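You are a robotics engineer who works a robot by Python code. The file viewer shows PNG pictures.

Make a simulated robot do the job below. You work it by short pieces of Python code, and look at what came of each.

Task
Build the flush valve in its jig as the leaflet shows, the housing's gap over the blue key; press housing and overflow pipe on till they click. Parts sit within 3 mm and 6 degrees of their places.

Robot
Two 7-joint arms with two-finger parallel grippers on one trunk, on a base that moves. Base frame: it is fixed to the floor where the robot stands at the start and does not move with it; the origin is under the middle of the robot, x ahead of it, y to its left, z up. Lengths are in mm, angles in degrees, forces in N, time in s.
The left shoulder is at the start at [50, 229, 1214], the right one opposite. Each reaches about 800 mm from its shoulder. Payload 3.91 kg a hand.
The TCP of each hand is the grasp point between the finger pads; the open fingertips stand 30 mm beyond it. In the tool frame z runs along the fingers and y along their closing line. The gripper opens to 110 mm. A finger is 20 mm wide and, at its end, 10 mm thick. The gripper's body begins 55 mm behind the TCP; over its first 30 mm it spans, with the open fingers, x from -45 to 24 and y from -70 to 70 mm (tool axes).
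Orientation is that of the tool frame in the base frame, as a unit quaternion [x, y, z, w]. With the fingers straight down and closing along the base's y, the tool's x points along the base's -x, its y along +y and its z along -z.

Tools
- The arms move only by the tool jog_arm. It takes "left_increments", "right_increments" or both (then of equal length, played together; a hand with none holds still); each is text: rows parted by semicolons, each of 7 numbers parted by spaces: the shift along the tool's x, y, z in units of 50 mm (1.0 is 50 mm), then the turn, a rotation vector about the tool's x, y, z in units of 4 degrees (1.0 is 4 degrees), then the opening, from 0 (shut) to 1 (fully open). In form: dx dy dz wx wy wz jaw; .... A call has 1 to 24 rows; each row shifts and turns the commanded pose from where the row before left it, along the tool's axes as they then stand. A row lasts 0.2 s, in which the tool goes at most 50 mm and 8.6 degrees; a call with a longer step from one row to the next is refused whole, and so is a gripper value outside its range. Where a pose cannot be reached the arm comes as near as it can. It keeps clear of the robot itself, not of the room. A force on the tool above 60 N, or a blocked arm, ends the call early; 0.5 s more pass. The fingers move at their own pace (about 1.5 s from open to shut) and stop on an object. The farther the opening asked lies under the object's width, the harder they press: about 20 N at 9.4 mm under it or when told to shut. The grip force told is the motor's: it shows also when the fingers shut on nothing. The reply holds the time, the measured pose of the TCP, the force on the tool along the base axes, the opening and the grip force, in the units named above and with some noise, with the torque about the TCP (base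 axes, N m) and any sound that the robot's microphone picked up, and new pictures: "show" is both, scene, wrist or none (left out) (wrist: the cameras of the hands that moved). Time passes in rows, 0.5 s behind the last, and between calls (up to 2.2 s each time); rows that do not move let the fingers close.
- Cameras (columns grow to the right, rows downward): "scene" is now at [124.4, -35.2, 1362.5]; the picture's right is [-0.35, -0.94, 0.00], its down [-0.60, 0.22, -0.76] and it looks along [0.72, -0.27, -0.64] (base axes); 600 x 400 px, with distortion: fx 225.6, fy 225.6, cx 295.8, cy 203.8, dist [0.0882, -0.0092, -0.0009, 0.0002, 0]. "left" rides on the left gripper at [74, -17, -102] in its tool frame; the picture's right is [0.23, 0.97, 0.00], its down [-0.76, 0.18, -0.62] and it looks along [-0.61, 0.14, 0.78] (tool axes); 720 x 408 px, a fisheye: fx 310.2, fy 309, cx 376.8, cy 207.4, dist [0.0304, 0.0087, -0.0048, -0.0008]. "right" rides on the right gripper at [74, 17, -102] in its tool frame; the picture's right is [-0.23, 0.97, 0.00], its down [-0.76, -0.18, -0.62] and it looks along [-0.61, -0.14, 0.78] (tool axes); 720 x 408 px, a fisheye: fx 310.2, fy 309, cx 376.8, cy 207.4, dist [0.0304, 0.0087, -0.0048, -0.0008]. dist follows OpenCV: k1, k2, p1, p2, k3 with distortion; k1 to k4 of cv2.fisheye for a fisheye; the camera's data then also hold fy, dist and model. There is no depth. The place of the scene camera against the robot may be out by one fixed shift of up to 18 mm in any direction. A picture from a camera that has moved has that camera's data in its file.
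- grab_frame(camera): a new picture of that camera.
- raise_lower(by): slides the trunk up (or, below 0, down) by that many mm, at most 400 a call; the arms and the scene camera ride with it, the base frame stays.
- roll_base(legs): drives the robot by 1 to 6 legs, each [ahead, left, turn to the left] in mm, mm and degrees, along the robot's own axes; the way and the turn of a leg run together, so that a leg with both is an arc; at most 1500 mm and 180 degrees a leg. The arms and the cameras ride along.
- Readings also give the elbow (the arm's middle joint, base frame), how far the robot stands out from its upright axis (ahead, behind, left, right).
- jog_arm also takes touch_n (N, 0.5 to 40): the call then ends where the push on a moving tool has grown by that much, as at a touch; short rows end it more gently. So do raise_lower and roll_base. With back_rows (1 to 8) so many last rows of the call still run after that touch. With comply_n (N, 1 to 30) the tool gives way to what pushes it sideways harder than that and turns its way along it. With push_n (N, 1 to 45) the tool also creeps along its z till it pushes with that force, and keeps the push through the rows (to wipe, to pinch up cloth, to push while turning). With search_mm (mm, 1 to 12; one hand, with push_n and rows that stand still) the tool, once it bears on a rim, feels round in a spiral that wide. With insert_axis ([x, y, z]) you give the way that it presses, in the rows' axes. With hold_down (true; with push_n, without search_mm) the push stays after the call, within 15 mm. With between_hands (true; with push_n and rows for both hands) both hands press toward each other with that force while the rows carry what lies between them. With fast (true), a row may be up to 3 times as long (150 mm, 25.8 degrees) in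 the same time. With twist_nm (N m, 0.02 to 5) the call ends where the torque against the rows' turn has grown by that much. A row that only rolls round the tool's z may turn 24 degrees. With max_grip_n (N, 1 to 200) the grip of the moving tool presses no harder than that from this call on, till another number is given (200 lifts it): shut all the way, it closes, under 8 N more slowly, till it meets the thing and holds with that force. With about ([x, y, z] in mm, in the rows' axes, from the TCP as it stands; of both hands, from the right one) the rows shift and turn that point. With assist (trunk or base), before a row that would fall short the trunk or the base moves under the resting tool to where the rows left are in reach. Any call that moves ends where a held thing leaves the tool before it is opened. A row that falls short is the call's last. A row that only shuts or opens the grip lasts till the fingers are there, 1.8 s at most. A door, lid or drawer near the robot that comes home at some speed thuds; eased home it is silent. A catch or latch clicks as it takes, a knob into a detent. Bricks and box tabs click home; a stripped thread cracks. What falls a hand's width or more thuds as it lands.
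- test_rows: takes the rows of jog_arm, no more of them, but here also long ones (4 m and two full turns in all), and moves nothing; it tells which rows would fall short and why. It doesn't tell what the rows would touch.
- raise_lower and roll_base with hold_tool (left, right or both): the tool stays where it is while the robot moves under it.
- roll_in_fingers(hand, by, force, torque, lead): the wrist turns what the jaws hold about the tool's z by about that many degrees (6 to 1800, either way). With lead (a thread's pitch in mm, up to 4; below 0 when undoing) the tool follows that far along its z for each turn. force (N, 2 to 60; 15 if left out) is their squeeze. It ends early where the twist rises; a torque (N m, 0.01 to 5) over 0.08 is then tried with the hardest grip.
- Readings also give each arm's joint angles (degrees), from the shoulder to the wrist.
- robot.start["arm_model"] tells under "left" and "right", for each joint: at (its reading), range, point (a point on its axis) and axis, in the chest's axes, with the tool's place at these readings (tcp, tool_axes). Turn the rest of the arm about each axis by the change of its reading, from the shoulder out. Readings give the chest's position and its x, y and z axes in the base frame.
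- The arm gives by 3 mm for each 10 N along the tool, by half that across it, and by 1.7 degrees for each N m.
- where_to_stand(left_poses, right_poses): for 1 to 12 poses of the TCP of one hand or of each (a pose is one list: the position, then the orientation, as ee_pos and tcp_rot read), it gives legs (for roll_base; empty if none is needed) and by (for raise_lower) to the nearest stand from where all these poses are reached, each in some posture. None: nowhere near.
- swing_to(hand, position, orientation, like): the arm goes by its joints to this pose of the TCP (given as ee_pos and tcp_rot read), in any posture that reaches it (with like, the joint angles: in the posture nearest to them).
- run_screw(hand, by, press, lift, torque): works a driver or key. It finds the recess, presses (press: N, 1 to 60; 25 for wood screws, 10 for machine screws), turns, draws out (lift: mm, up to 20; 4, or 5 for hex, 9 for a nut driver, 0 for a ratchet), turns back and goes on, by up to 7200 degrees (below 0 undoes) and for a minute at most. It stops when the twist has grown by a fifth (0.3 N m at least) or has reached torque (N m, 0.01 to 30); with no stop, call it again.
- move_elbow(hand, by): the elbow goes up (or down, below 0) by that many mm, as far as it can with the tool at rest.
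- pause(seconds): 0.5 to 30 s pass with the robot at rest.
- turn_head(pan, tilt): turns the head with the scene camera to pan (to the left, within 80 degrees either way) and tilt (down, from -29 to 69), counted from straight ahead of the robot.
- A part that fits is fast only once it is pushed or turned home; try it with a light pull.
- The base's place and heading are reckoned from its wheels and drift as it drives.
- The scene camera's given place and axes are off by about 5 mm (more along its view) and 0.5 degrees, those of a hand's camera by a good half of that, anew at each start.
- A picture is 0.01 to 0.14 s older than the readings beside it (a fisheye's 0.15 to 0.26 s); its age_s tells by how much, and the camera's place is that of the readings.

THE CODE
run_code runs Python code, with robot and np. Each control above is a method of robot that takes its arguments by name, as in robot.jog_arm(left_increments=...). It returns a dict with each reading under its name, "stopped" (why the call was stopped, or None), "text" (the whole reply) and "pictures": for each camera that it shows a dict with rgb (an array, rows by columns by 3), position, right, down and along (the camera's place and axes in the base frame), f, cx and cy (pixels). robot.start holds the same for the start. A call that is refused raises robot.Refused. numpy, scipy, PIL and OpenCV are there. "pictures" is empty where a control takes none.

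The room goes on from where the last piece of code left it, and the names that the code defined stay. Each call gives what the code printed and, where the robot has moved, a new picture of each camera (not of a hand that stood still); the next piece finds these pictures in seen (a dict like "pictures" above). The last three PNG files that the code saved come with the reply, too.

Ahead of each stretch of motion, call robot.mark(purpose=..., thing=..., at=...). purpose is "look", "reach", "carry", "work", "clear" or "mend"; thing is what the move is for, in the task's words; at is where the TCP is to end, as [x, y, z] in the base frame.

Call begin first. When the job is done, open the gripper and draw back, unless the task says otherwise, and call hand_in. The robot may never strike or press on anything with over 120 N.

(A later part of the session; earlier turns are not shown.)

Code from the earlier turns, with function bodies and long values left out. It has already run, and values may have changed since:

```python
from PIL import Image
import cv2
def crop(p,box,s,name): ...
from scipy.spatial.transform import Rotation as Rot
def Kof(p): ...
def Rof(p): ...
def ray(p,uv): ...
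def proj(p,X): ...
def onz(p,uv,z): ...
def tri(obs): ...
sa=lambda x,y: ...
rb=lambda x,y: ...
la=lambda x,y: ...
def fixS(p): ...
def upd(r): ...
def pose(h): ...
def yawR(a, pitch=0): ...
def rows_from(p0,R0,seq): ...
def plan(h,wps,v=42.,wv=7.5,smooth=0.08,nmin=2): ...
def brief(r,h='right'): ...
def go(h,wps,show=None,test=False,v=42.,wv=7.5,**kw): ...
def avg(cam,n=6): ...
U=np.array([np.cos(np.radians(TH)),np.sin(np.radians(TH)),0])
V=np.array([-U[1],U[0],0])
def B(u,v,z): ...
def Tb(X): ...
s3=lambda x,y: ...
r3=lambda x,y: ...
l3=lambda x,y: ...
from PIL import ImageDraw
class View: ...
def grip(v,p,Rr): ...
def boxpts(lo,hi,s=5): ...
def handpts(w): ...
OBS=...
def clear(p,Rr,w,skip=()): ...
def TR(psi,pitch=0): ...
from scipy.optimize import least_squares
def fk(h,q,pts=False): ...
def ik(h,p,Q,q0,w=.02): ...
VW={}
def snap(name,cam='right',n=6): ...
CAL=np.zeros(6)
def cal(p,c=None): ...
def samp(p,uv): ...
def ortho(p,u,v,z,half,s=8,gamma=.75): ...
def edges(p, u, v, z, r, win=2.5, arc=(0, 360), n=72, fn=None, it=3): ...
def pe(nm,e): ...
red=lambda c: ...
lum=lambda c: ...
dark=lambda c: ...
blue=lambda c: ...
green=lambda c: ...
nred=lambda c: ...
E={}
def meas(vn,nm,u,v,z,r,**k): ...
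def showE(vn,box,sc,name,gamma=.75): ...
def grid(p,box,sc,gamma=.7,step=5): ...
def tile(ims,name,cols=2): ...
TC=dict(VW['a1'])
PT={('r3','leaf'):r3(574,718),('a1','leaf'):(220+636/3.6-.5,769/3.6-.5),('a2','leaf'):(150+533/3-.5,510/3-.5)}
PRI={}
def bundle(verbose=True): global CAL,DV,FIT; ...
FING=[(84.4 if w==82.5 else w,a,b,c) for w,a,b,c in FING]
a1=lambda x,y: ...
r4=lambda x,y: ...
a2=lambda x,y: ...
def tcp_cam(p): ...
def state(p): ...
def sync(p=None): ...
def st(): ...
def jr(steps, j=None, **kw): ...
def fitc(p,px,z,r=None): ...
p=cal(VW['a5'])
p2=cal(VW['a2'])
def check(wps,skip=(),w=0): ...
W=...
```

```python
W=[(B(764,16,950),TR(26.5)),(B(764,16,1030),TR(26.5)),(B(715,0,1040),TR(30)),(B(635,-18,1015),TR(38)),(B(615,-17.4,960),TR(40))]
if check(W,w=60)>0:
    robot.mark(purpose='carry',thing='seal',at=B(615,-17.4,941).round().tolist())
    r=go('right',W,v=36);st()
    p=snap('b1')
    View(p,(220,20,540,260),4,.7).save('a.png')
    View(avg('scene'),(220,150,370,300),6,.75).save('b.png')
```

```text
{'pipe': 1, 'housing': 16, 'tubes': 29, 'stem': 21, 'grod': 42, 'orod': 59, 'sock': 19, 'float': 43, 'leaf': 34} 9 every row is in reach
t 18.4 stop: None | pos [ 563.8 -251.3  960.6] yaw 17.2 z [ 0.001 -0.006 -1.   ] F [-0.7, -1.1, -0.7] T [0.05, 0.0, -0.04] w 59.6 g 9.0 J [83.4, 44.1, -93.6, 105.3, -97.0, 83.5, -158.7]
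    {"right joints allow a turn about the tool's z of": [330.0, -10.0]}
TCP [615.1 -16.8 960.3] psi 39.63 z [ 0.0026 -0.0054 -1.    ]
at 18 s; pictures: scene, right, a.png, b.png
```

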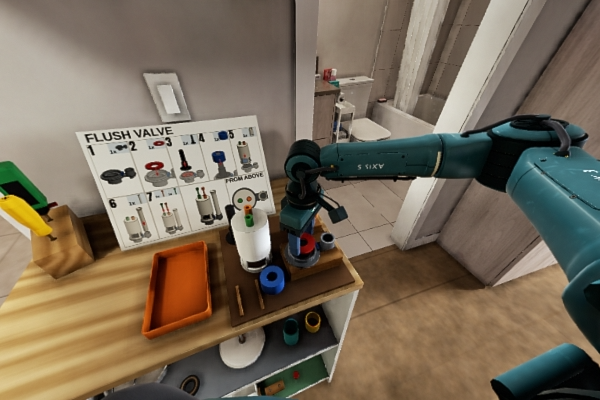

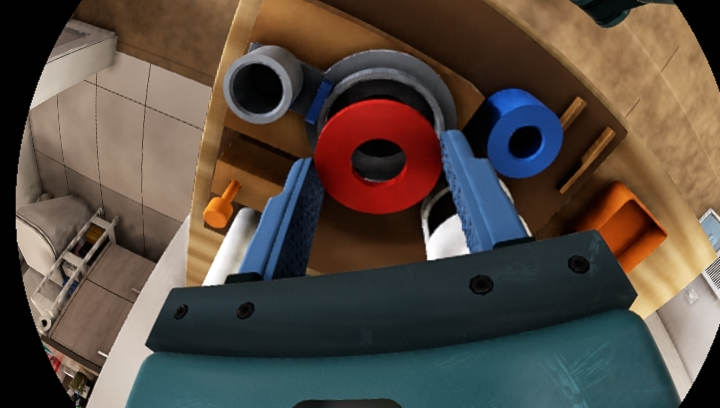

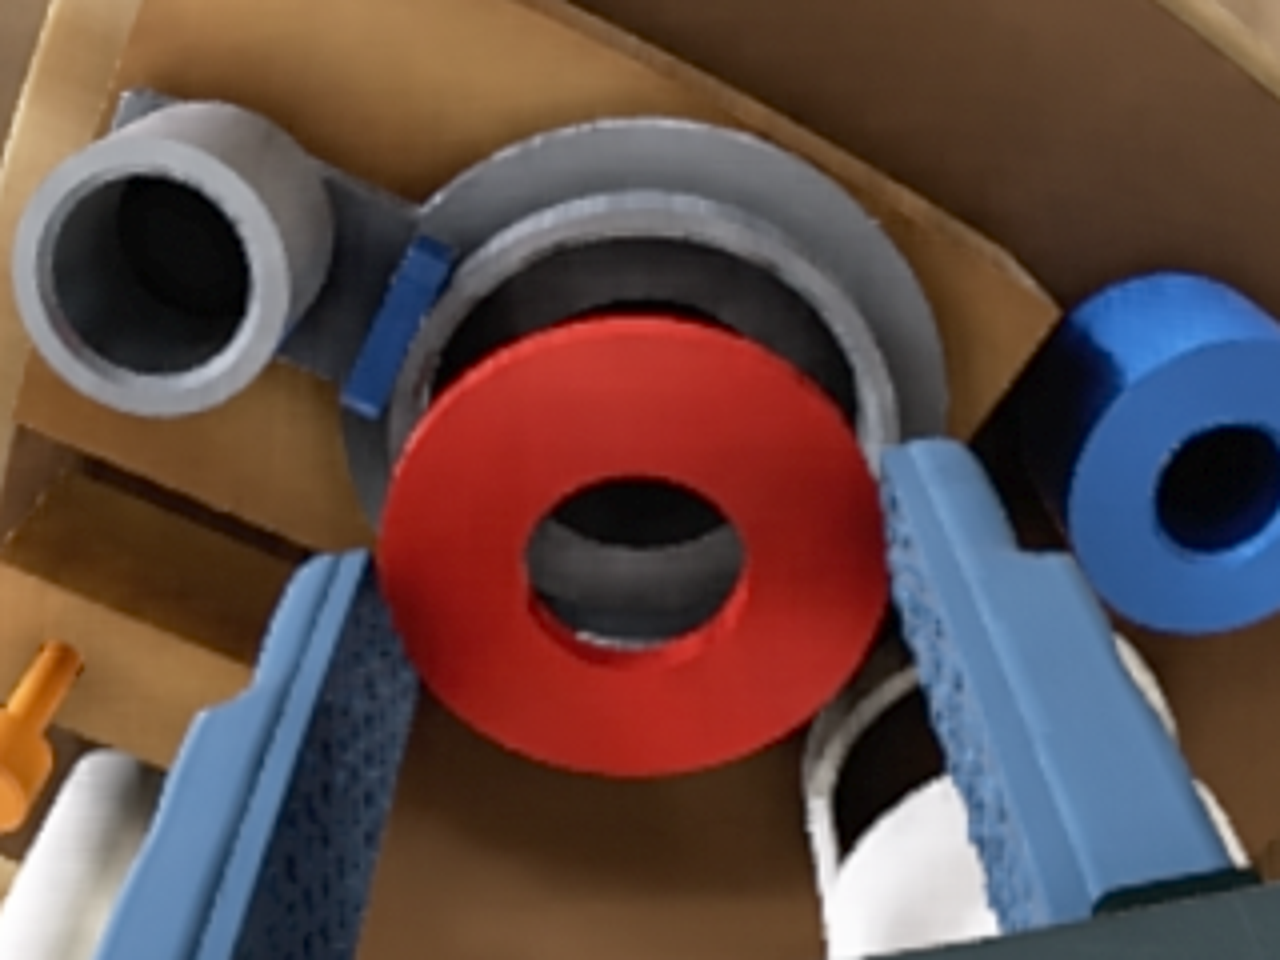

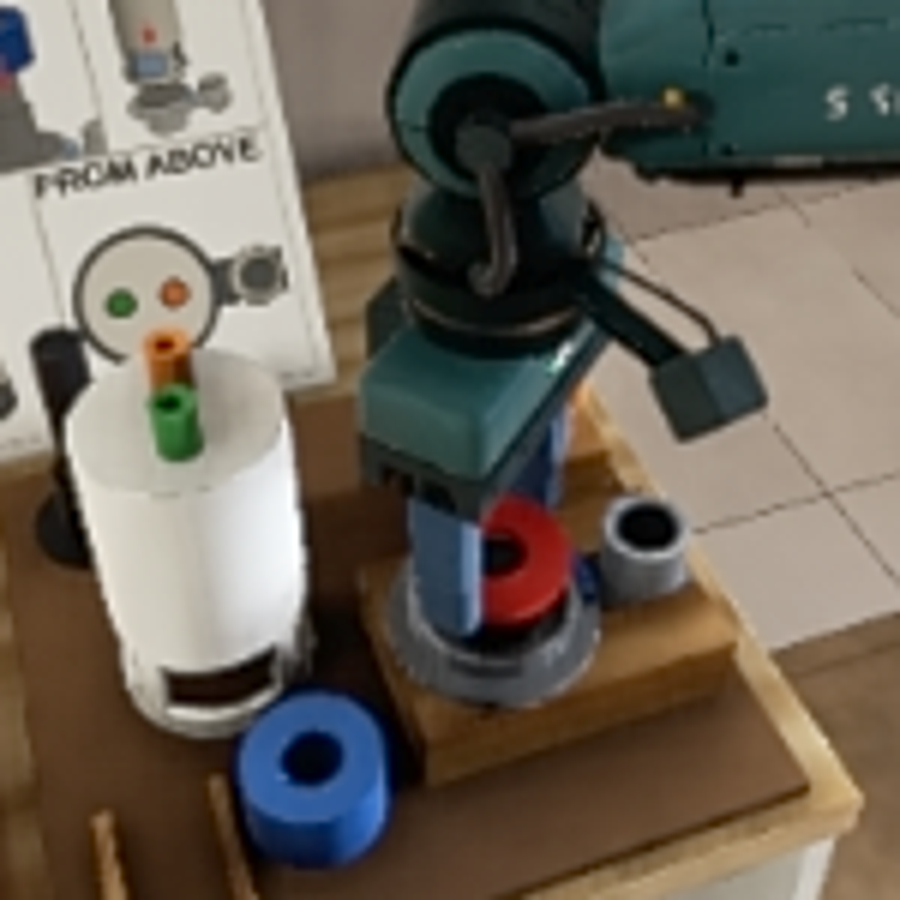

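```python
meas('b1','sock_o',614,-84.4,924,18,arc=(-130,90),win=2)
meas('b1','sock_i',614,-84.4,922.5,13,fn=dark,win=2)
meas('b1','float_i',581,70,894,12,fn=dark,win=2)
meas('b1','float_o',581,70,895,28,fn=blue,win=3,arc=(20,160))
meas('a1','float_o',581,70,895,28,fn=blue,win=3,arc=(-20,140))
meas('r3','float_o',581,70,895,28,fn=blue,win=3,arc=(-30,130))
meas('b1','rim_i',615,-17.4,909,30.7,fn=dark,win=2,arc=(150,300))
meas('b1','flange',615,-17.4,899,44,fn=blue,win=2.5,arc=(125,245))
meas('a1','flange',615,-17.4,899,44,fn=blue,win=2.5,arc=(-60,240))
meas('r3','flange',615,-17.4,899,44,fn=blue,win=2.5,arc=(150,240))
meas('a1','hole',615,-17.4,899,20,fn=dark,win=2.5)
meas('r3','hole',615,-17.4,899,20,fn=dark,win=2.5)
meas('b1','hole',615,-17.4,899,20,fn=dark,win=2.5,arc=(20,85),it=1)
bundle()
showE('b1',(220,20,580,260),3.6,'a.png');showE('a1',(280,0,520,220),5,'b.png')
a,A=tcp_cam(VW['b1']);print(Tb(a))
zs=a[2]-(892.2-866)
pe('held',edges(cal(VW['b1']),615,-17,zs,30,fn=red,win=2,arc=(-20,120)))
```

```text
b1 sock_o u 615.40 v -86.60 r 18.55 z 924.0 n 34 rms 0.32
b1 sock_i u 610.25 v -84.35 r 13.49 z 922.5 n 55 rms 0.20
b1 float_i u 578.41 v 69.61 r 12.72 z 894.0 n 29 rms 0.27
b1 float_o u 579.80 v 63.17 r 29.02 z 895.0 n 41 rms 0.26
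a1 float_o u 581.58 v 69.80 r 27.04 z 895.0 n 72 rms 0.11
r3 float_o u 580.28 v 71.42 r 26.67 z 895.0 n 72 rms 0.12
b1 rim_i u 611.72 v -18.33 r 30.99 z 909.0 n 45 rms 0.22
b1 flange u 610.20 v -18.81 r 42.29 z 899.0 n 72 rms 0.19
a1 flange u 615.92 v -17.57 r 43.86 z 899.0 n 55 rms 0.25
r3 flange u 611.46 v -17.57 r 42.56 z 899.0 n 71 rms 0.17
a1 hole u 616.21 v -17.41 r 19.71 z 899.0 n 72 rms 0.12
r3 hole u 615.10 v -15.78 r 19.57 z 899.0 n 72 rms 0.23
b1 hole u 614.52 v -15.52 r 17.25 z 899.0 n 38 rms 0.19
finger res [ 0.   0.2  0.   0.  -0.3 -0.1 -0.1 -0.7  0.1 -0.1  0.6  0.7  0.2  0.
  0.1 -0.1]
cost 192.9 CAL [-2.500e-01 -1.100e+00  3.770e+00  2.000e-02 -1.000e-01 -6.900e-01
  9.650e+00  2.967e+01  4.700e-01] [0.31 0.41 0.85 0.1  0.1  0.1  0.13 0.47 0.3 ] cam in tool [ 72.3   16.42 -98.36]
flange [614.63 -17.64 896.47  44.39] [0.66 0.39 1.31 0.22]
float_i [579.69  68.95 895.76  12.39] [0.6  0.63 1.25 0.12]
float_o [581.72  71.79 888.32  27.71] [0.6  0.68 1.27 0.32]
hole [613.91 -17.41 901.27  19.48] [0.75 0.4  1.43 0.19]
rim_i [613.05 -18.06 911.07  30.81] [0.71 0.37 1.46 0.2 ]
seal_i [764.54   7.59 865.77  12.95] [0.53 0.33 0.6  0.1 ]
seal_o [764.43   7.67 866.12  29.94] [0.55 0.34 0.6  0.21]
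sock_i [612.83 -84.46 921.63  13.41] [0.72 0.4  1.31 0.12]
sock_o [610.9  -82.97 935.44  17.12] [0.71 0.37 1.23 0.17]
blk [715.1 -32.1 892.6]
blk2 [ 682.8 -104.6  894.8]
leaf [820.5 -10.1 852.1]
matBR [ 795.4 -118.9  859.9]
a1 [-0.13 -0.85 -1.02  0.1  -0.    0.03]
a2 [-0.03 -0.26 -0.39  0.02 -0.    0.  ]
a3 [ 0.52  0.35  0.19 -0.01  0.02  0.  ]
a4 [-0.52 -0.54  0.25  0.02 -0.02 -0.  ]
b1 [-0.42  1.25  0.96 -0.09  0.03  0.05]
r3 [-0.16 -0.01  0.09 -0.03 -0.07 -0.09]
[615.1 -16.8 960.3]
held u 614.24 v -17.74 r 30.28 z 934.1 n 72 rms 0.15
at 18 s; pictures: a.png, b.png
```

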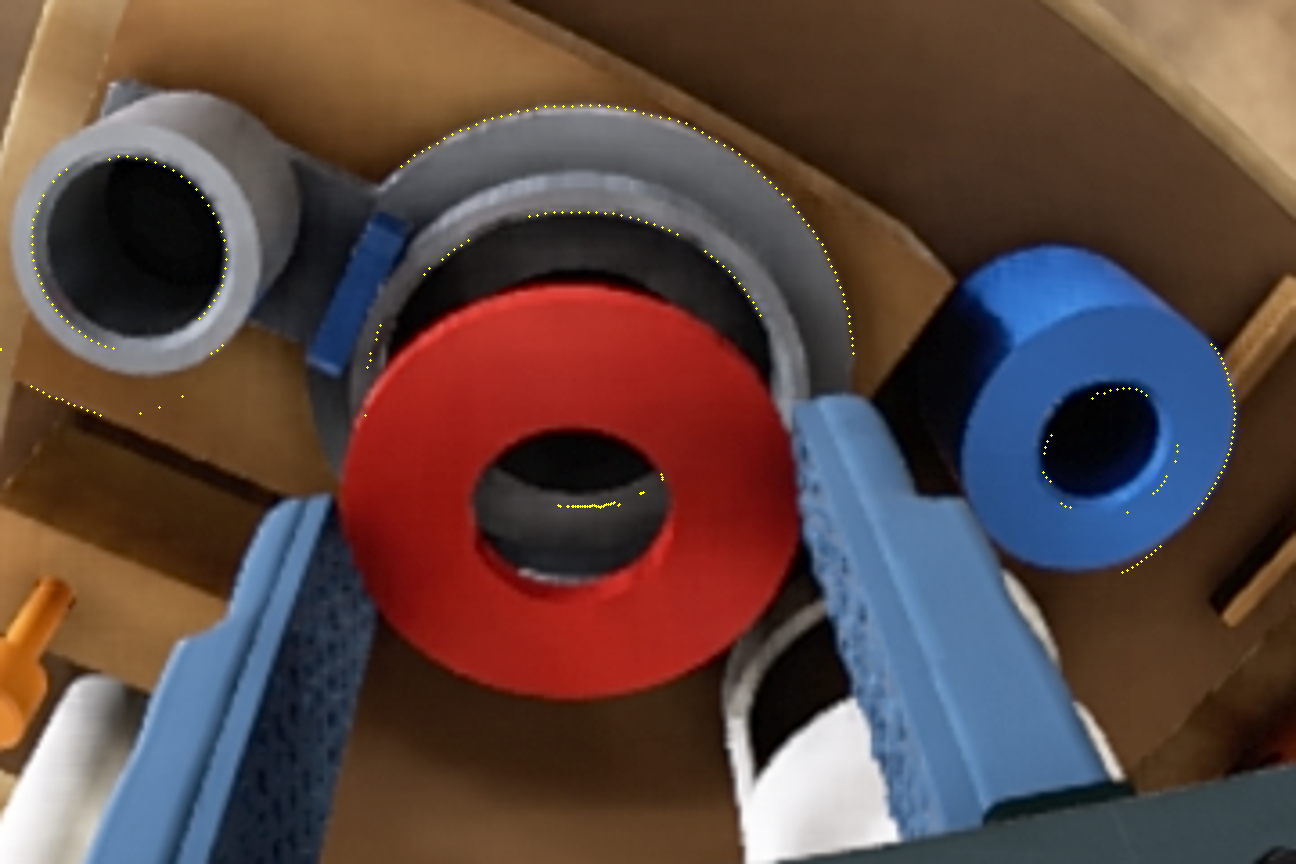

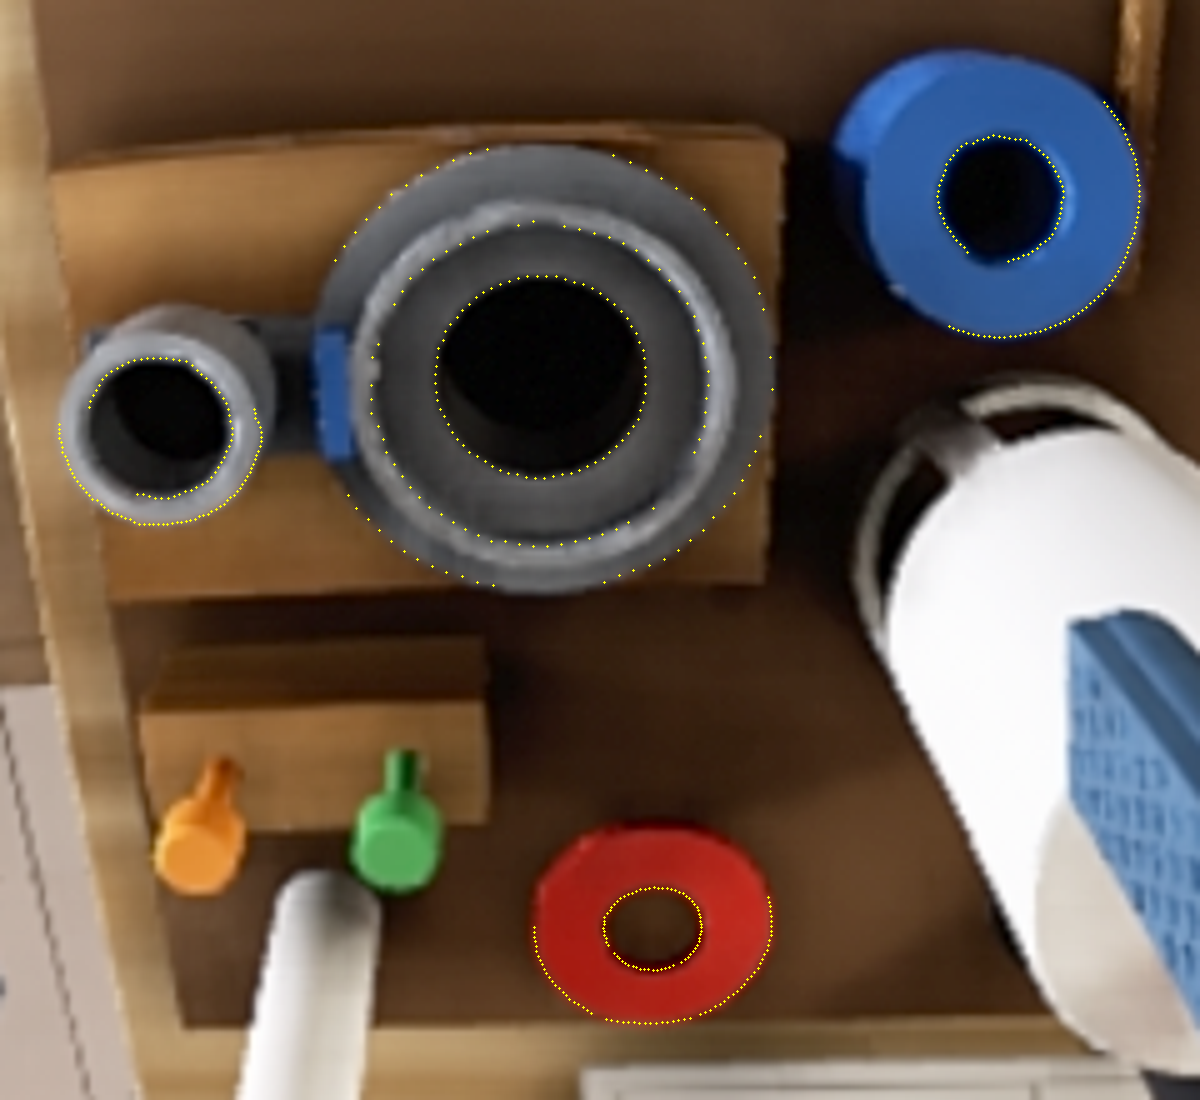

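```python
b1=lambda x,y:(220+x/3.6-.5,20+y/3.6-.5)
p=cal(VW['b1'])
c,_=fitc(p,[b1(13,245),b1(135,125),b1(260,260),b1(140,375)],920);print(c)
meas('b1','sock_o',c[0],c[1],920,c[2],fn=blue,arc=(-140,50),win=1.5)
meas('b1','sock_i',c[0],c[1],920,13,fn=dark,win=2.5)
c,_=fitc(p,[b1(963,460),b1(1130,305),b1(1235,410),b1(1075,571)],892);print(c)
meas('b1','float_o',c[0],c[1],892,c[2],fn=blue,win=1.5,arc=(-10,150))
meas('b1','float_i',c[0],c[1],892,12,fn=dark,win=2.5)
c,_=fitc(p,[b1(497,470),b1(575,493),b1(652,467),b1(575,269)],896);print(c)
meas('b1','hole',c[0],c[1],896,c[2],fn=dark,win=1.5,arc=(20,85),it=1)
meas('b1','rim_i',613,-17.4,907,30.7,fn=dark,win=2.5,arc=(150,300))
bundle()
showE('b1',(220,20,580,260),3.6,'a.png')
```

```text
[611.03 -84.3   17.67]
b1 sock_o u 610.99 v -84.52 r 17.75 z 920.0 n 72 rms 0.05
b1 sock_i u 610.24 v -84.25 r 12.86 z 920.0 n 52 rms 0.08
[578.2   68.32  26.4 ]
b1 float_o u 578.07 v 68.09 r 26.38 z 892.0 n 72 rms 0.08
b1 float_i u 577.85 v 67.01 r 11.65 z 892.0 n 69 rms 0.13
[612.73 -18.67  19.43]
b1 hole u 612.78 v -17.78 r 19.38 z 896.0 n 59 rms 0.12
b1 rim_i u 610.74 v -18.33 r 29.75 z 907.0 n 55 rms 0.15
finger res [ 0.2  0.3  0.2  0.1 -0.4 -0.2 -0.2 -0.8  0.1 -0.   0.6  0.8  0.3 -0.1
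  0.2 -0.2]
cost 78.9 CAL [-0.16 -0.59  2.68  0.11 -0.15 -0.66  9.7  29.45  0.77] [0.31 0.41 0.85 0.1  0.1  0.1  0.13 0.47 0.3 ] cam in tool [ 72.56  16.57 -99.53]
flange [616.01 -16.92 892.37  44.92] [0.66 0.39 1.32 0.22]
float_i [580.99  71.64 888.99  12.17] [0.61 0.65 1.3  0.12]
float_o [581.17  72.27 889.68  27.33] [0.63 0.7  1.26 0.35]
hole [615.17 -16.98 897.4   19.75] [0.75 0.41 1.46 0.19]
rim_i [614.83 -17.18 906.64  30.93] [0.72 0.38 1.49 0.2 ]
seal_i [764.38   7.64 865.46  13.04] [0.53 0.33 0.6  0.1 ]
seal_o [764.23   7.72 865.85  30.14] [0.55 0.34 0.6  0.21]
sock_i [613.86 -85.09 920.04  13.16] [0.72 0.4  1.34 0.12]
sock_o [614.   -84.99 921.27  18.08] [0.73 0.41 1.35 0.19]
blk [714.4 -32.  894. ]
blk2 [ 684.6 -105.2  890.8]
leaf [821.5 -10.2 850.3]
matBR [ 798.6 -119.9  855.2]
a1 [ 0.41 -0.98  0.36  0.09 -0.01  0.05]
a2 [ 0.13 -0.35 -0.36  0.02  0.    0.  ]
a3 [ 0.63  0.03  0.25 -0.    0.03  0.01]
a4 [-0.42 -0.92  0.34  0.04 -0.02 -0.  ]
b1 [-0.84  3.03 -0.5  -0.11 -0.   -0.02]
r3 [-0.93 -0.62 -0.19 -0.03 -0.06 -0.04]
at 18 s; pictures: a.png
```

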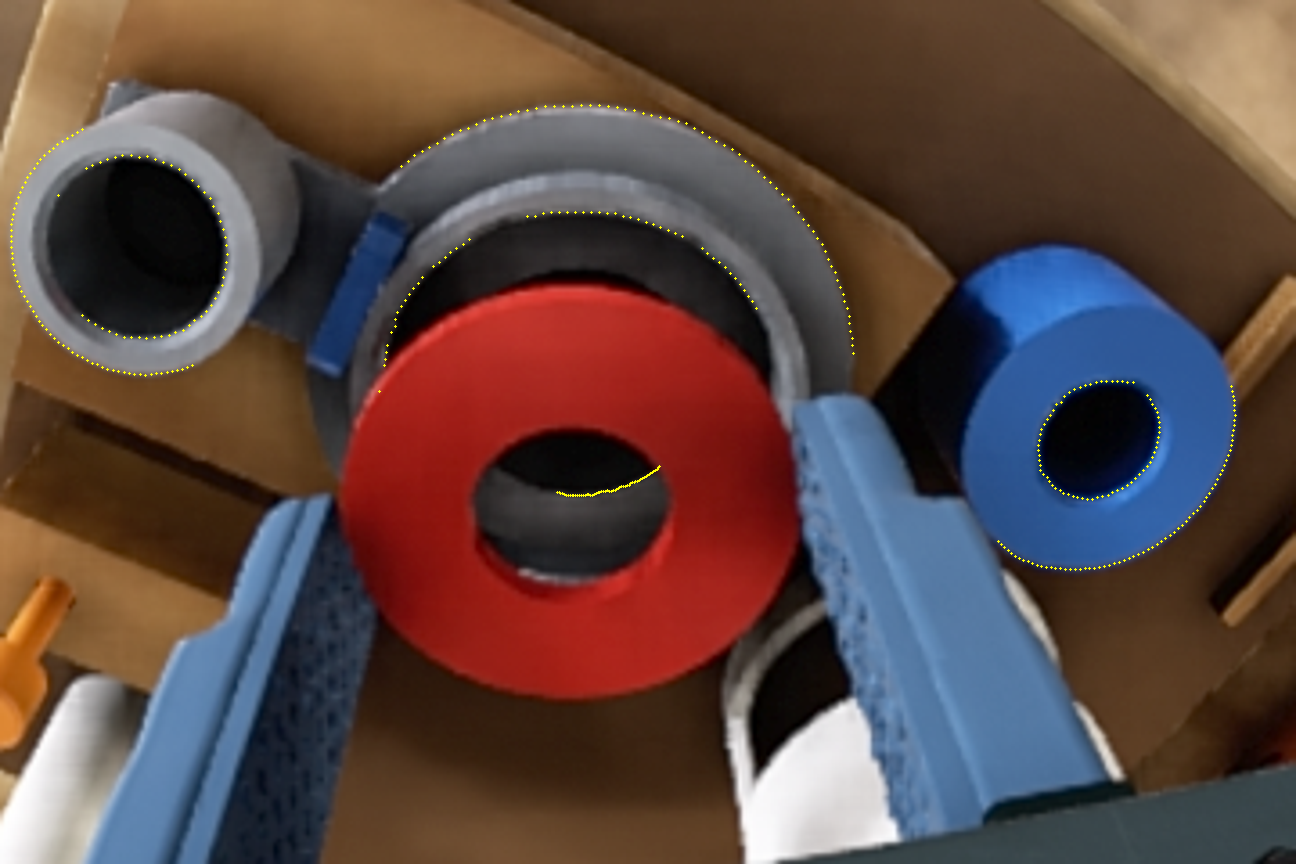

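```python
GRP={'a2':'a','a3':'a','a4':'a','a5':'a'}
def bundle(verbose=True):
    global CAL,FIT,DV
    names=sorted({b for a,b in E if sum(bb==b for aa,bb in E)>1});pn=sorted({b for a,b in PT});vs=sorted({a for a,b in E}|{a for a,b in PT});gs=sorted({GRP.get(a,a) for a in vs})
    x0=[*CAL,9.5,29.5,0]
    for n in names:
        e=[e for (a,b),e in E.items() if b==n][-1];x0+=[e['u'],e['v'],e['z'],e['r']]
    for n in pn: x0+=list(tri([(VW[a],uv) for (a,b),uv in PT.items() if b==n])[0])
    o1=9+4*len(names);o2=len(x0);x0+=[0]*(6*len(vs));o3=len(x0);x0+=[0]*(6*len(gs))
    def dv(x,a):
        i=vs.index(a);g=gs.index(GRP.get(a,a));return x[o2+6*i:o2+6*i+6]+x[o3+6*g:o3+6*g+6]
    def f(x):
        c=x[:6];res=[c[:3]/2.,c[3:]/.25,[(x[6]-9.7)/.5,(x[7]-29.8)/.5,x[8]/.3]];tc=cal(TC,c)
        fr=np.concatenate([(proj(tc,[sx*x[6],sy*(w/2+x[8]),x[7]])-uv) for w,sy,sx,uv in FING]);res.append(fr/.6)
        cams={a:cal(VW[a],c+dv(x,a)) for a in vs}
        res+=[(x[o2:o3].reshape(-1,6)/[.6,.6,.6,.08,.08,.08]).ravel(),(x[o3:].reshape(-1,6)/[2,2,2,.3,.3,.3]).ravel()]
        for i,n in enumerate(names):
            u,v,z,r=x[9+4*i:13+4*i]
            for j,(m,s) in PRI.get(n,{}).items(): res.append([(x[9+4*i+j]-m)/s])
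            if n in CONC and CONC[n] in names:
                k=names.index(CONC[n]);res.append((x[9+4*i:11+4*i]-x[9+4*k:11+4*k])/.15)
            for (a,b),e in E.items():
                if b==n:
                    X=onz(cams[a],e['px'][::3],z);dist=np.linalg.norm(X[0]-cams[a]['position'])/310
                    res.append((np.hypot(X@U-u,X@V-v)-r)/dist/(.15*np.sqrt(len(X))))
        for i,n in enumerate(pn):
            for (a,b),uv in PT.items():
                if b==n: res.append((proj(cams[a],x[o1+3*i:o1+3*i+3])-uv)/.8)
        return np.concatenate(res)
    s=least_squares(f,np.array(x0,float));x=s.x;sd=np.sqrt(np.diag(np.linalg.inv(s.jac.T@s.jac)))
    CAL=x[:6];print('cost',round(s.cost,1),'CAL',x[:9].round(2),sd[:9].round(2),'cam in tool',cal(TC)['position'].round(2))
    FIT={n:x[9+4*i:13+4*i] for i,n in enumerate(names)};DV={a:dv(x,a) for a in vs}
    for i,n in enumerate(names): print(n,FIT[n].round(2),sd[9+4*i:13+4*i].round(2))
    for i,n in enumerate(pn): print(n,Tb(x[o1+3*i:o1+3*i+3]))
    for a in vs:
        p,A=truetcp(a);p0,A0=tcp_cam(VW[a]);print(a,'true tcp',Tb(p),'minus told',Tb(p-p0),'z',(np.array([U,V])@A.as_matrix()[:,2]).round(4),'told',(np.array([U,V])@A0.as_matrix()[:,2]).round(4))
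def truetcp(a):
    q=cal(VW[a],CAL+DV[a]);tc=cal(TC);A=Rot.from_matrix(Rof(q)@Rof(tc).T);return q['position']-A.apply(tc['position']),A
np.set_printoptions(suppress=True,linewidth=150)
CONC={'flange':'rim_i','hole':'rim_i','sock_i':'sock_o','float_i':'float_o','seal_i':'seal_o'}
PRI={'seal_o':{3:(30,.15)}}
bundle()
def intool(vn,px,z,r=None):
    tc=cal(TC);X=onz(tc,px,z)
    if r is None: return least_squares(lambda x:np.hypot(X[:,0]-x[0],X[:,1]-x[1])-x[2],[0,0,20]).x.round(2)
    return least_squares(lambda x:np.hypot(X[:,0]-x[0],X[:,1]-x[1])-r,[0,0]).x.round(2)
e=edges(cal(VW['b1']),615,-17,zs,30,fn=red,win=2,arc=(-20,120));print('seal in tool',intool('b1',e['px'],26.2),intool('b1',e['px'],26.2,30))
p,A=truetcp('b1');print('rim in tool',A.inv().apply(B(*FIT['rim_i'][:3])-p))
```

```text
cost 64.8 CAL [-0.53 -0.61  4.16  0.21  0.01 -0.68  9.61 29.57  0.31] [0.53 0.58 0.87 0.19 0.18 0.11 0.13 0.49 0.26] cam in tool [ 71.76  16.01 -98.36]
flange [615.04 -17.06 892.68  44.58] [1.47 1.24 2.46 0.34]
float_i [580.19  71.23 889.12  12.13] [1.44 1.62 2.7  0.13]
float_o [580.15  71.29 890.6   27.25] [1.44 1.63 2.73 0.34]
hole [614.84 -17.03 896.66  19.75] [1.47 1.24 2.41 0.19]
rim_i [614.9  -17.09 904.58  31.01] [1.47 1.23 2.36 0.25]
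seal_i [763.25   7.72 864.33  12.89] [1.75 1.41 2.   0.09]
seal_o [763.23   7.79 864.22  29.95] [1.74 1.43 1.95 0.13]
sock_i [613.58 -84.99 919.67  13.08] [1.45 1.21 2.28 0.13]
sock_o [613.59 -84.91 921.09  18.03] [1.45 1.21 2.28 0.19]
blk [713.9 -31.9 892.2]
blk2 [ 683.7 -104.8  890.3]
leaf [819.   -9.9 850.3]
matBR [ 796.1 -119.   855.7]
a1 true tcp [ 616.2  -24.9 1089.7] minus told [-0.4  0.5 -1.2] z [-0.0053 -0.002 ] told [ 0.0009 -0.0006]
a2 true tcp [766.2  16.  947.4] minus told [-1.5 -0.  -1.2] z [-0.0055 -0.0045] told [-0.0021 -0.003 ]
a3 true tcp [763.2  11.1 902.2] minus told [-0.8  0.8 -1.7] z [-0.0019  0.0029] told [0.0013 0.0037]
a4 true tcp [763.   10.3 889.6] minus told [-1.2 -0.4 -2.3] z [-0.003   0.0034] told [0.0006 0.0052]
b1 true tcp [616.7 -17.  963.5] minus told [ 1.7 -0.2  3.2] z [ 0.0013 -0.003 ] told [ 0.0026 -0.0054]
r3 true tcp [ 475.1 -119.  1170.1] minus told [-1.1 -0.8 -0.7] z [ 0.0015 -0.0026] told [0.0003 0.0008]
seal in tool [ 1.11  0.1  30.16] [0.91 0.13]
rim in tool [ 1.404603    1.30912993 58.91568955]
at 18 s; pictures: none, as the robot has not moved
```

```python
r=jr([(.1,.3,5),(.2,.5,9),(.1,.3,7),(0,.1,3)])
p=snap('b2');GRP.update({'b1':'b','b2':'b'});DV['b2']=DV['b1']
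def cv(vn): return cal(VW[vn],CAL+DV.get(vn,0))
def meas(vn,nm,u=None,v=None,z=None,r=None,**k):
    if u is None: u,v,z,r=FIT[nm]
    e=edges(cv(vn),u,v,z,r,**k);E[(vn,nm)]=e;pe(vn+' '+nm,e);return e
meas('b2','sock_o',fn=blue,arc=(-140,50),win=2.5)
meas('b2','float_o',fn=blue,win=2.5,arc=(20,150))
meas('b2','flange',fn=blue,win=2.5,arc=(135,245))
meas('b2','rim_i',fn=dark,win=1.5,arc=(185,260),it=1)
bundle()
showE('b2',(200,30,590,270),3.4,'a.png')
p,A=truetcp('b2');print('rim in tool',A.inv().apply(B(*FIT['rim_i'][:3])-p))
ortho(cv('b2'),*FIT['rim_i'][:3],50,10).save('b.png')
```

```text
t 19.5 stop: None | pos [ 563.1 -248.   938.6] yaw 17.6 z [ 0.    -0.002 -1.   ] F [0.5, -1.0, 5.1] T [0.13, 0.08, 0.06] w 59.6 g 8.7 J [81.1, 43.7, -94.6, 104.3, -99.1, 81.3, -159.2]
    {"right joints allow a turn about the tool's z of": [330.0, -10.0]}
TCP [614.3 -16.2 938.4] psi 39.96 z [-0.0003 -0.0011 -1.    ]
b2 sock_o u 616.15 v -84.58 r 18.10 z 921.1 n 72 rms 0.08
b2 float_o u 582.06 v 73.92 r 27.19 z 890.6 n 72 rms 0.07
b2 flange u 617.44 v -16.28 r 44.94 z 892.7 n 72 rms 0.21
b2 rim_i u 618.16 v -15.59 r 33.35 z 904.6 n 63 rms 0.05
cost 105.3 CAL [-0.26 -0.48  4.2   0.26 -0.09 -0.71  9.6  29.58  0.31] [0.53 0.57 0.87 0.18 0.18 0.11 0.13 0.49 0.26] cam in tool [ 71.57  16.24 -98.41]
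flange [615.03 -17.42 893.51  44.46] [1.45 1.22 2.37 0.33]
float_i [580.06  70.33 890.27  12.06] [1.41 1.58 2.58 0.13]
float_o [580.03  70.36 892.07  26.97] [1.42 1.58 2.6  0.31]
hole [614.85 -17.42 897.23  19.72] [1.45 1.22 2.33 0.19]
rim_i [614.94 -17.51 904.05  31.14] [1.44 1.21 2.29 0.24]
seal_i [763.32   7.38 864.29  12.88] [1.74 1.4  1.99 0.09]
seal_o [763.31   7.44 864.13  29.95] [1.73 1.41 1.93 0.13]
sock_i [613.57 -85.14 920.36  13.06] [1.43 1.19 2.21 0.12]
sock_o [613.61 -84.99 922.14  17.91] [1.43 1.19 2.19 0.17]
blk [714.  -32.1 892.2]
blk2 [ 683.8 -105.   890.8]
leaf [819.  -10.3 850.3]
matBR [ 796.3 -119.3  855.7]
a1 true tcp [ 616.2  -24.9 1089.7] minus told [-0.4  0.5 -1.3] z [-0.0038 -0.003 ] told [ 0.0009 -0.0006]
a2 true tcp [766.3  15.7 947.3] minus told [-1.4 -0.3 -1.3] z [-0.0054 -0.0042] told [-0.0021 -0.003 ]
a3 true tcp [763.3  10.8 902.1] minus told [-0.7  0.5 -1.7] z [-0.0018  0.0031] told [0.0013 0.0037]
a4 true tcp [763.1   9.9 889.5] minus told [-1.1 -0.8 -2.4] z [-0.0029  0.0037] told [0.0006 0.0052]
b1 true tcp [616.8 -17.1 964.1] minus told [ 1.7 -0.3  3.8] z [-0.0002 -0.0052] told [ 0.0026 -0.0054]
b2 true tcp [614.6 -16.9 941. ] minus told [ 0.2 -0.7  2.5] z [-0.0042 -0.0045] told [-0.0003 -0.0011]
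r3 true tcp [ 475.7 -118.8 1170. ] minus told [-0.5 -0.7 -0.8] z [ 0.0021 -0.0026] told [0.0003 0.0008]
rim in tool [-0.12116397 -0.70585677 36.92583726]
at 19 s; pictures: scene, right, a.png, b.png
```

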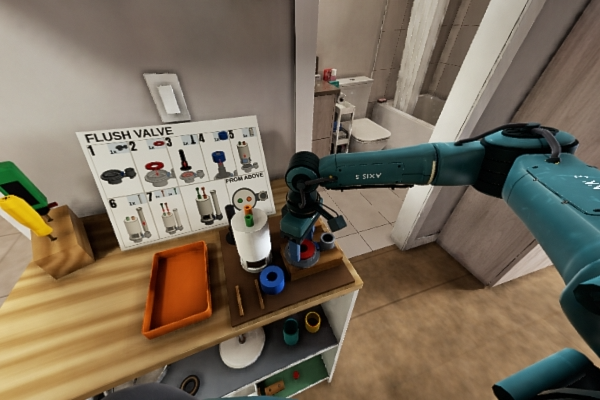

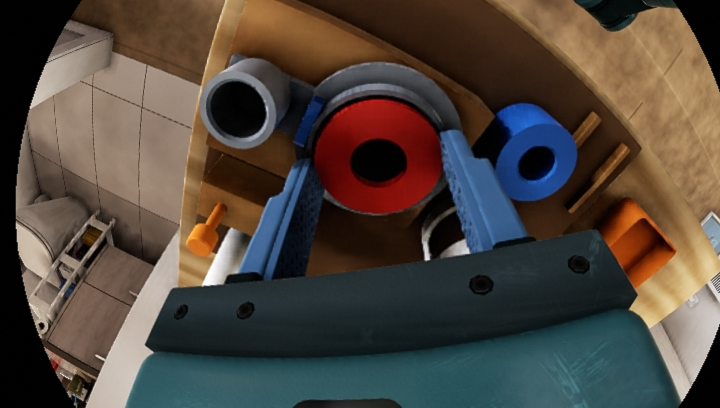

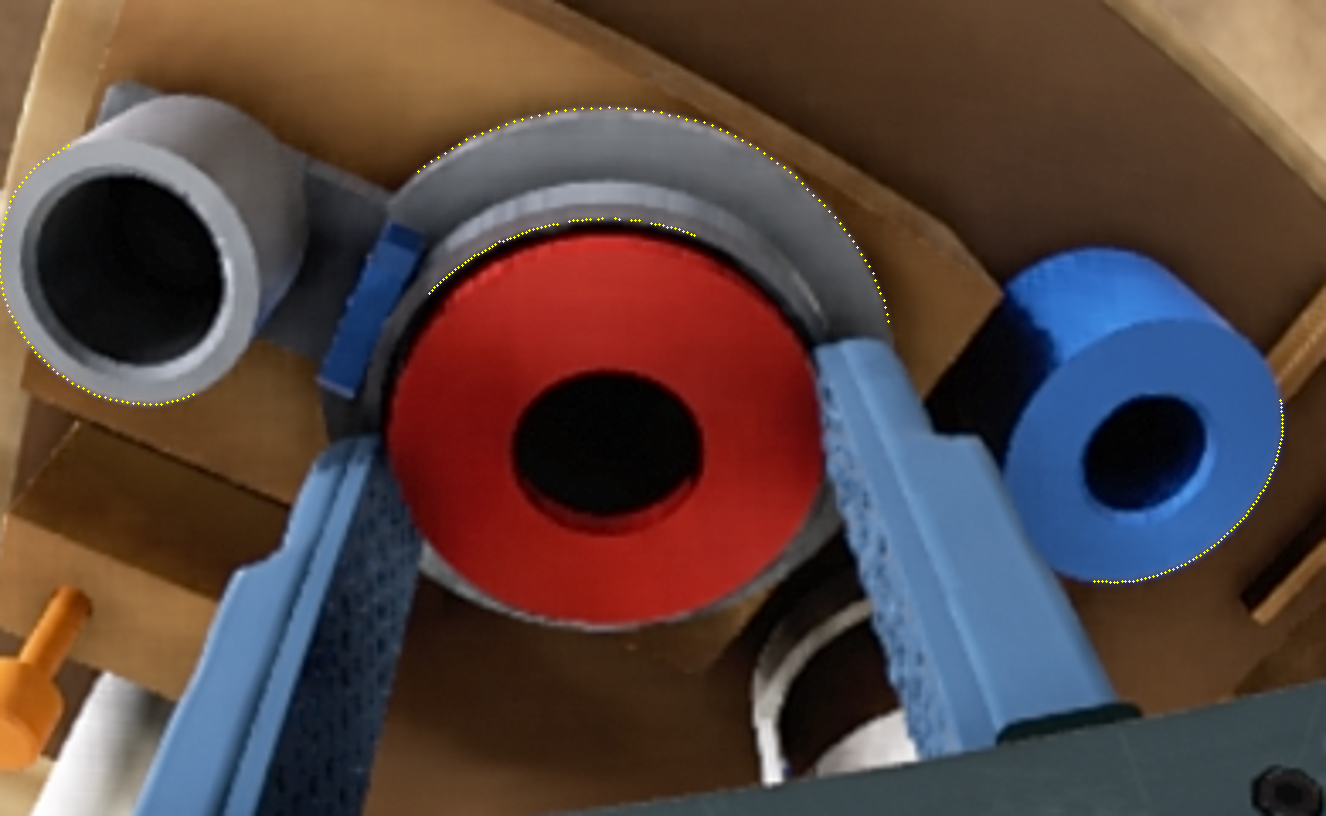

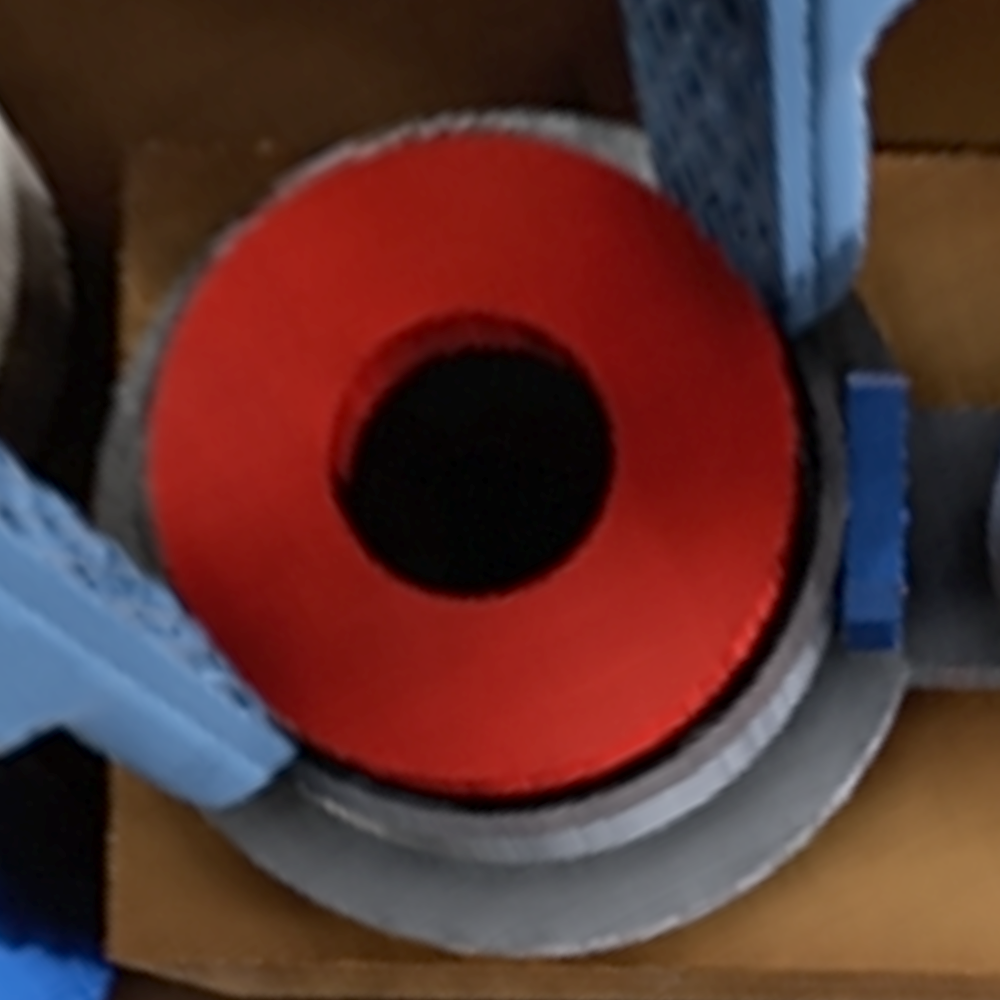

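```python
def toolcam(vn):
    q=cal(TC);q['rgb']=VW[vn]['rgb'];return q
def orthoT(vn,z,half=50,s=10,cs=(),c=(0,0),gamma=.65):
    q=toolcam(vn);n=int(2*half*s);g=(np.arange(n)+.5)/s-half
    X=np.stack(np.broadcast_arrays(g[:,None]+c[0],-g[None,:]+c[1],z),-1)
    uv=proj(q,X.reshape(-1,3)).reshape(n,n,2).astype(np.float32)
    a=cv2.remap(q['rgb'],uv[...,0],uv[...,1],cv2.INTER_CUBIC);im=Image.fromarray((255*(a/255.)**gamma).astype(np.uint8));d=ImageDraw.Draw(im)
    for (x,y,r) in cs:
        for t in np.linspace(0,2*np.pi,72):
            X=(half-(y-c[1])+r*np.cos(t))*s;Y=(half+x-c[0]+r*np.sin(t))*s;d.ellipse([X-1,Y-1,X+1,Y+1],fill='yellow')
    return im
orthoT('b2',30,cs=[(1,0,30),(1,0,32),(1,0,34)]).save('a.png')
orthoT('b1',52,cs=[(1,1,30),(1,1,32),(1,1,34)]).save('b.png')
ortho(cv('a1'),615,-17.4,910,50,10).save('c.png')
```

```text
at 19 s; pictures: a.png, b.png, c.png
```

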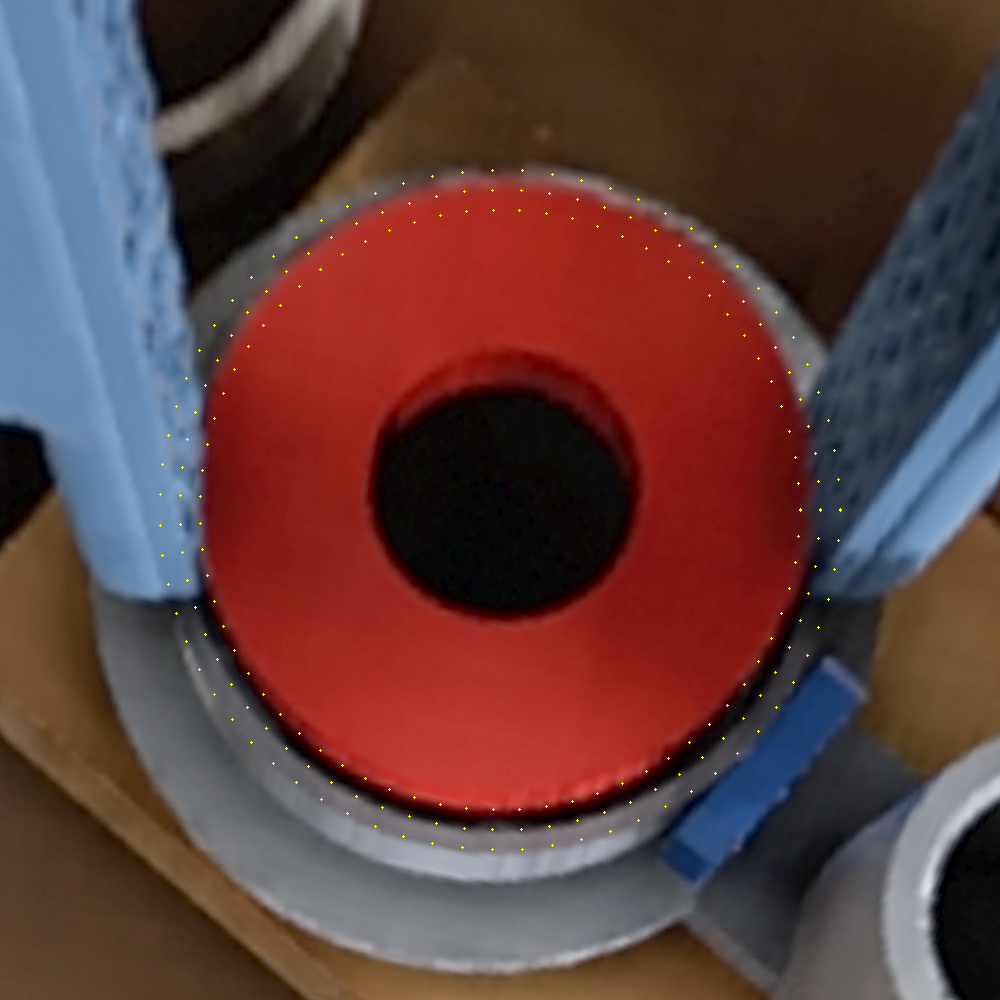

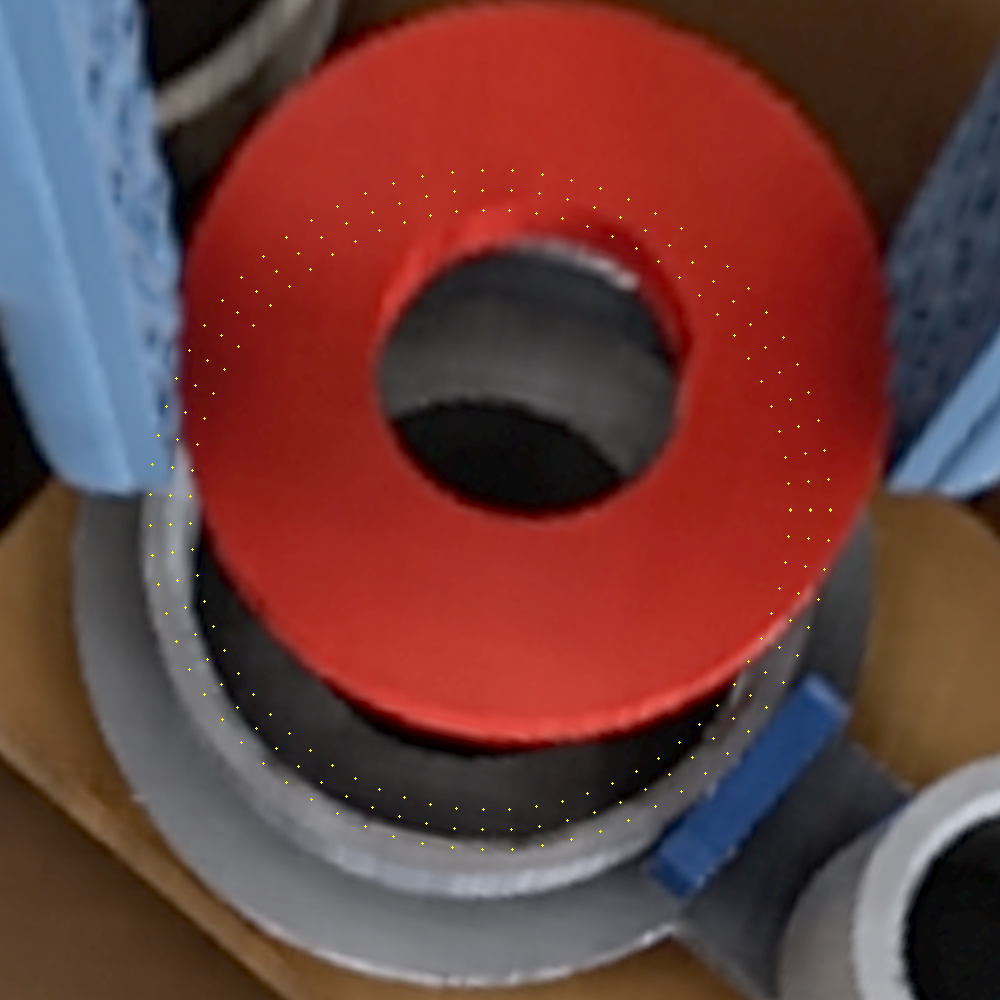

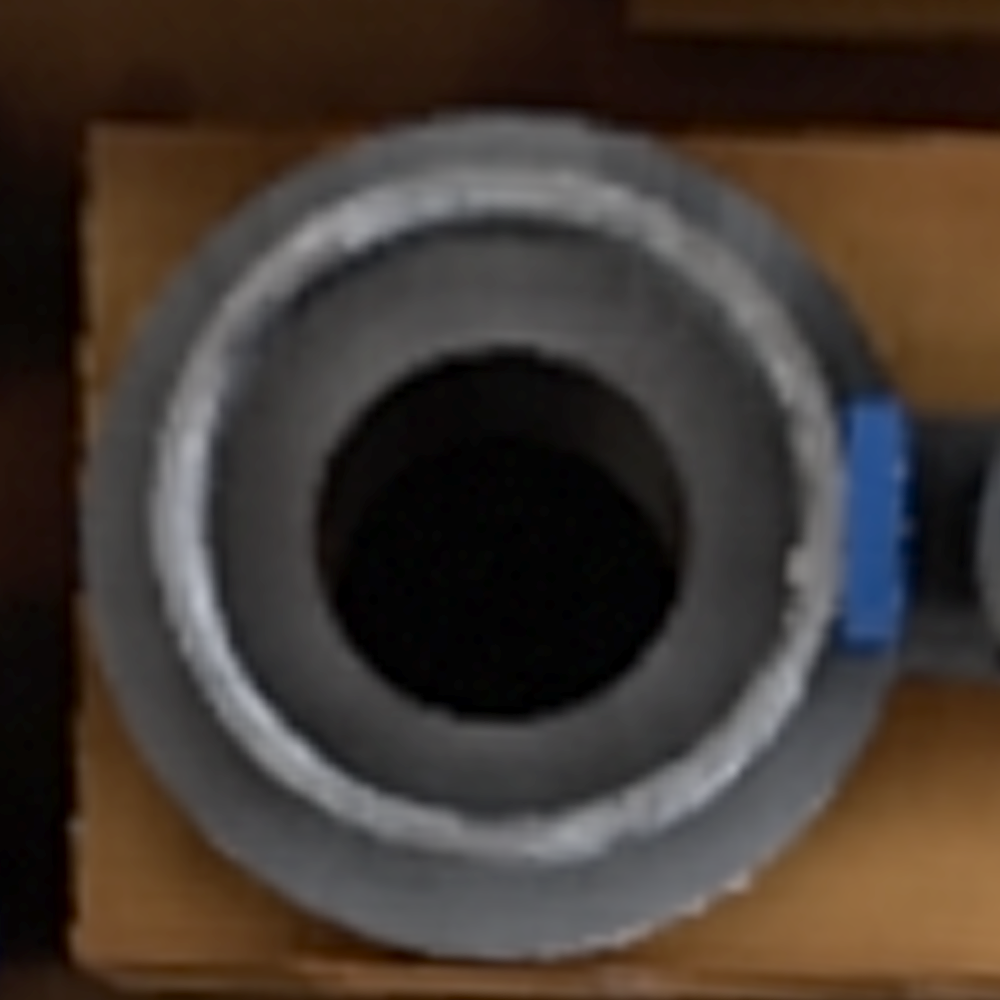

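```python
robot.mark(purpose='clear',thing='seal',at=pose('right')[0].round().tolist())
r=jr([(0,0,-1.7,0,0,0,0),(0,0,0,0,0,0,.62)])
p=snap('b3');GRP['b3']='b';DV['b3']=DV['b2']
View(p,(220,30,540,270),4,.7).save('a.png')
orthoT('b3',38,cs=[(1,0,30)]).save('b.png')
```

```text
t 20.1 stop: None | pos [ 563.3 -247.7  938.5] yaw 17.6 z [ 0.    -0.002 -1.   ] F [0.3, 0.3, 3.5] T [-0.08, -0.04, -0.02] w 68.2 g 0.0 J [81.1, 43.7, -94.6, 104.4, -99.1, 81.2, -159.1]
    {"right joints allow a turn about the tool's z of": [330.0, -10.0]}
TCP [614.5 -15.8 938.4] psi 39.97 z [ 0.0008 -0.0014 -1.    ]
at 20 s; pictures: scene, right, a.png, b.png
```

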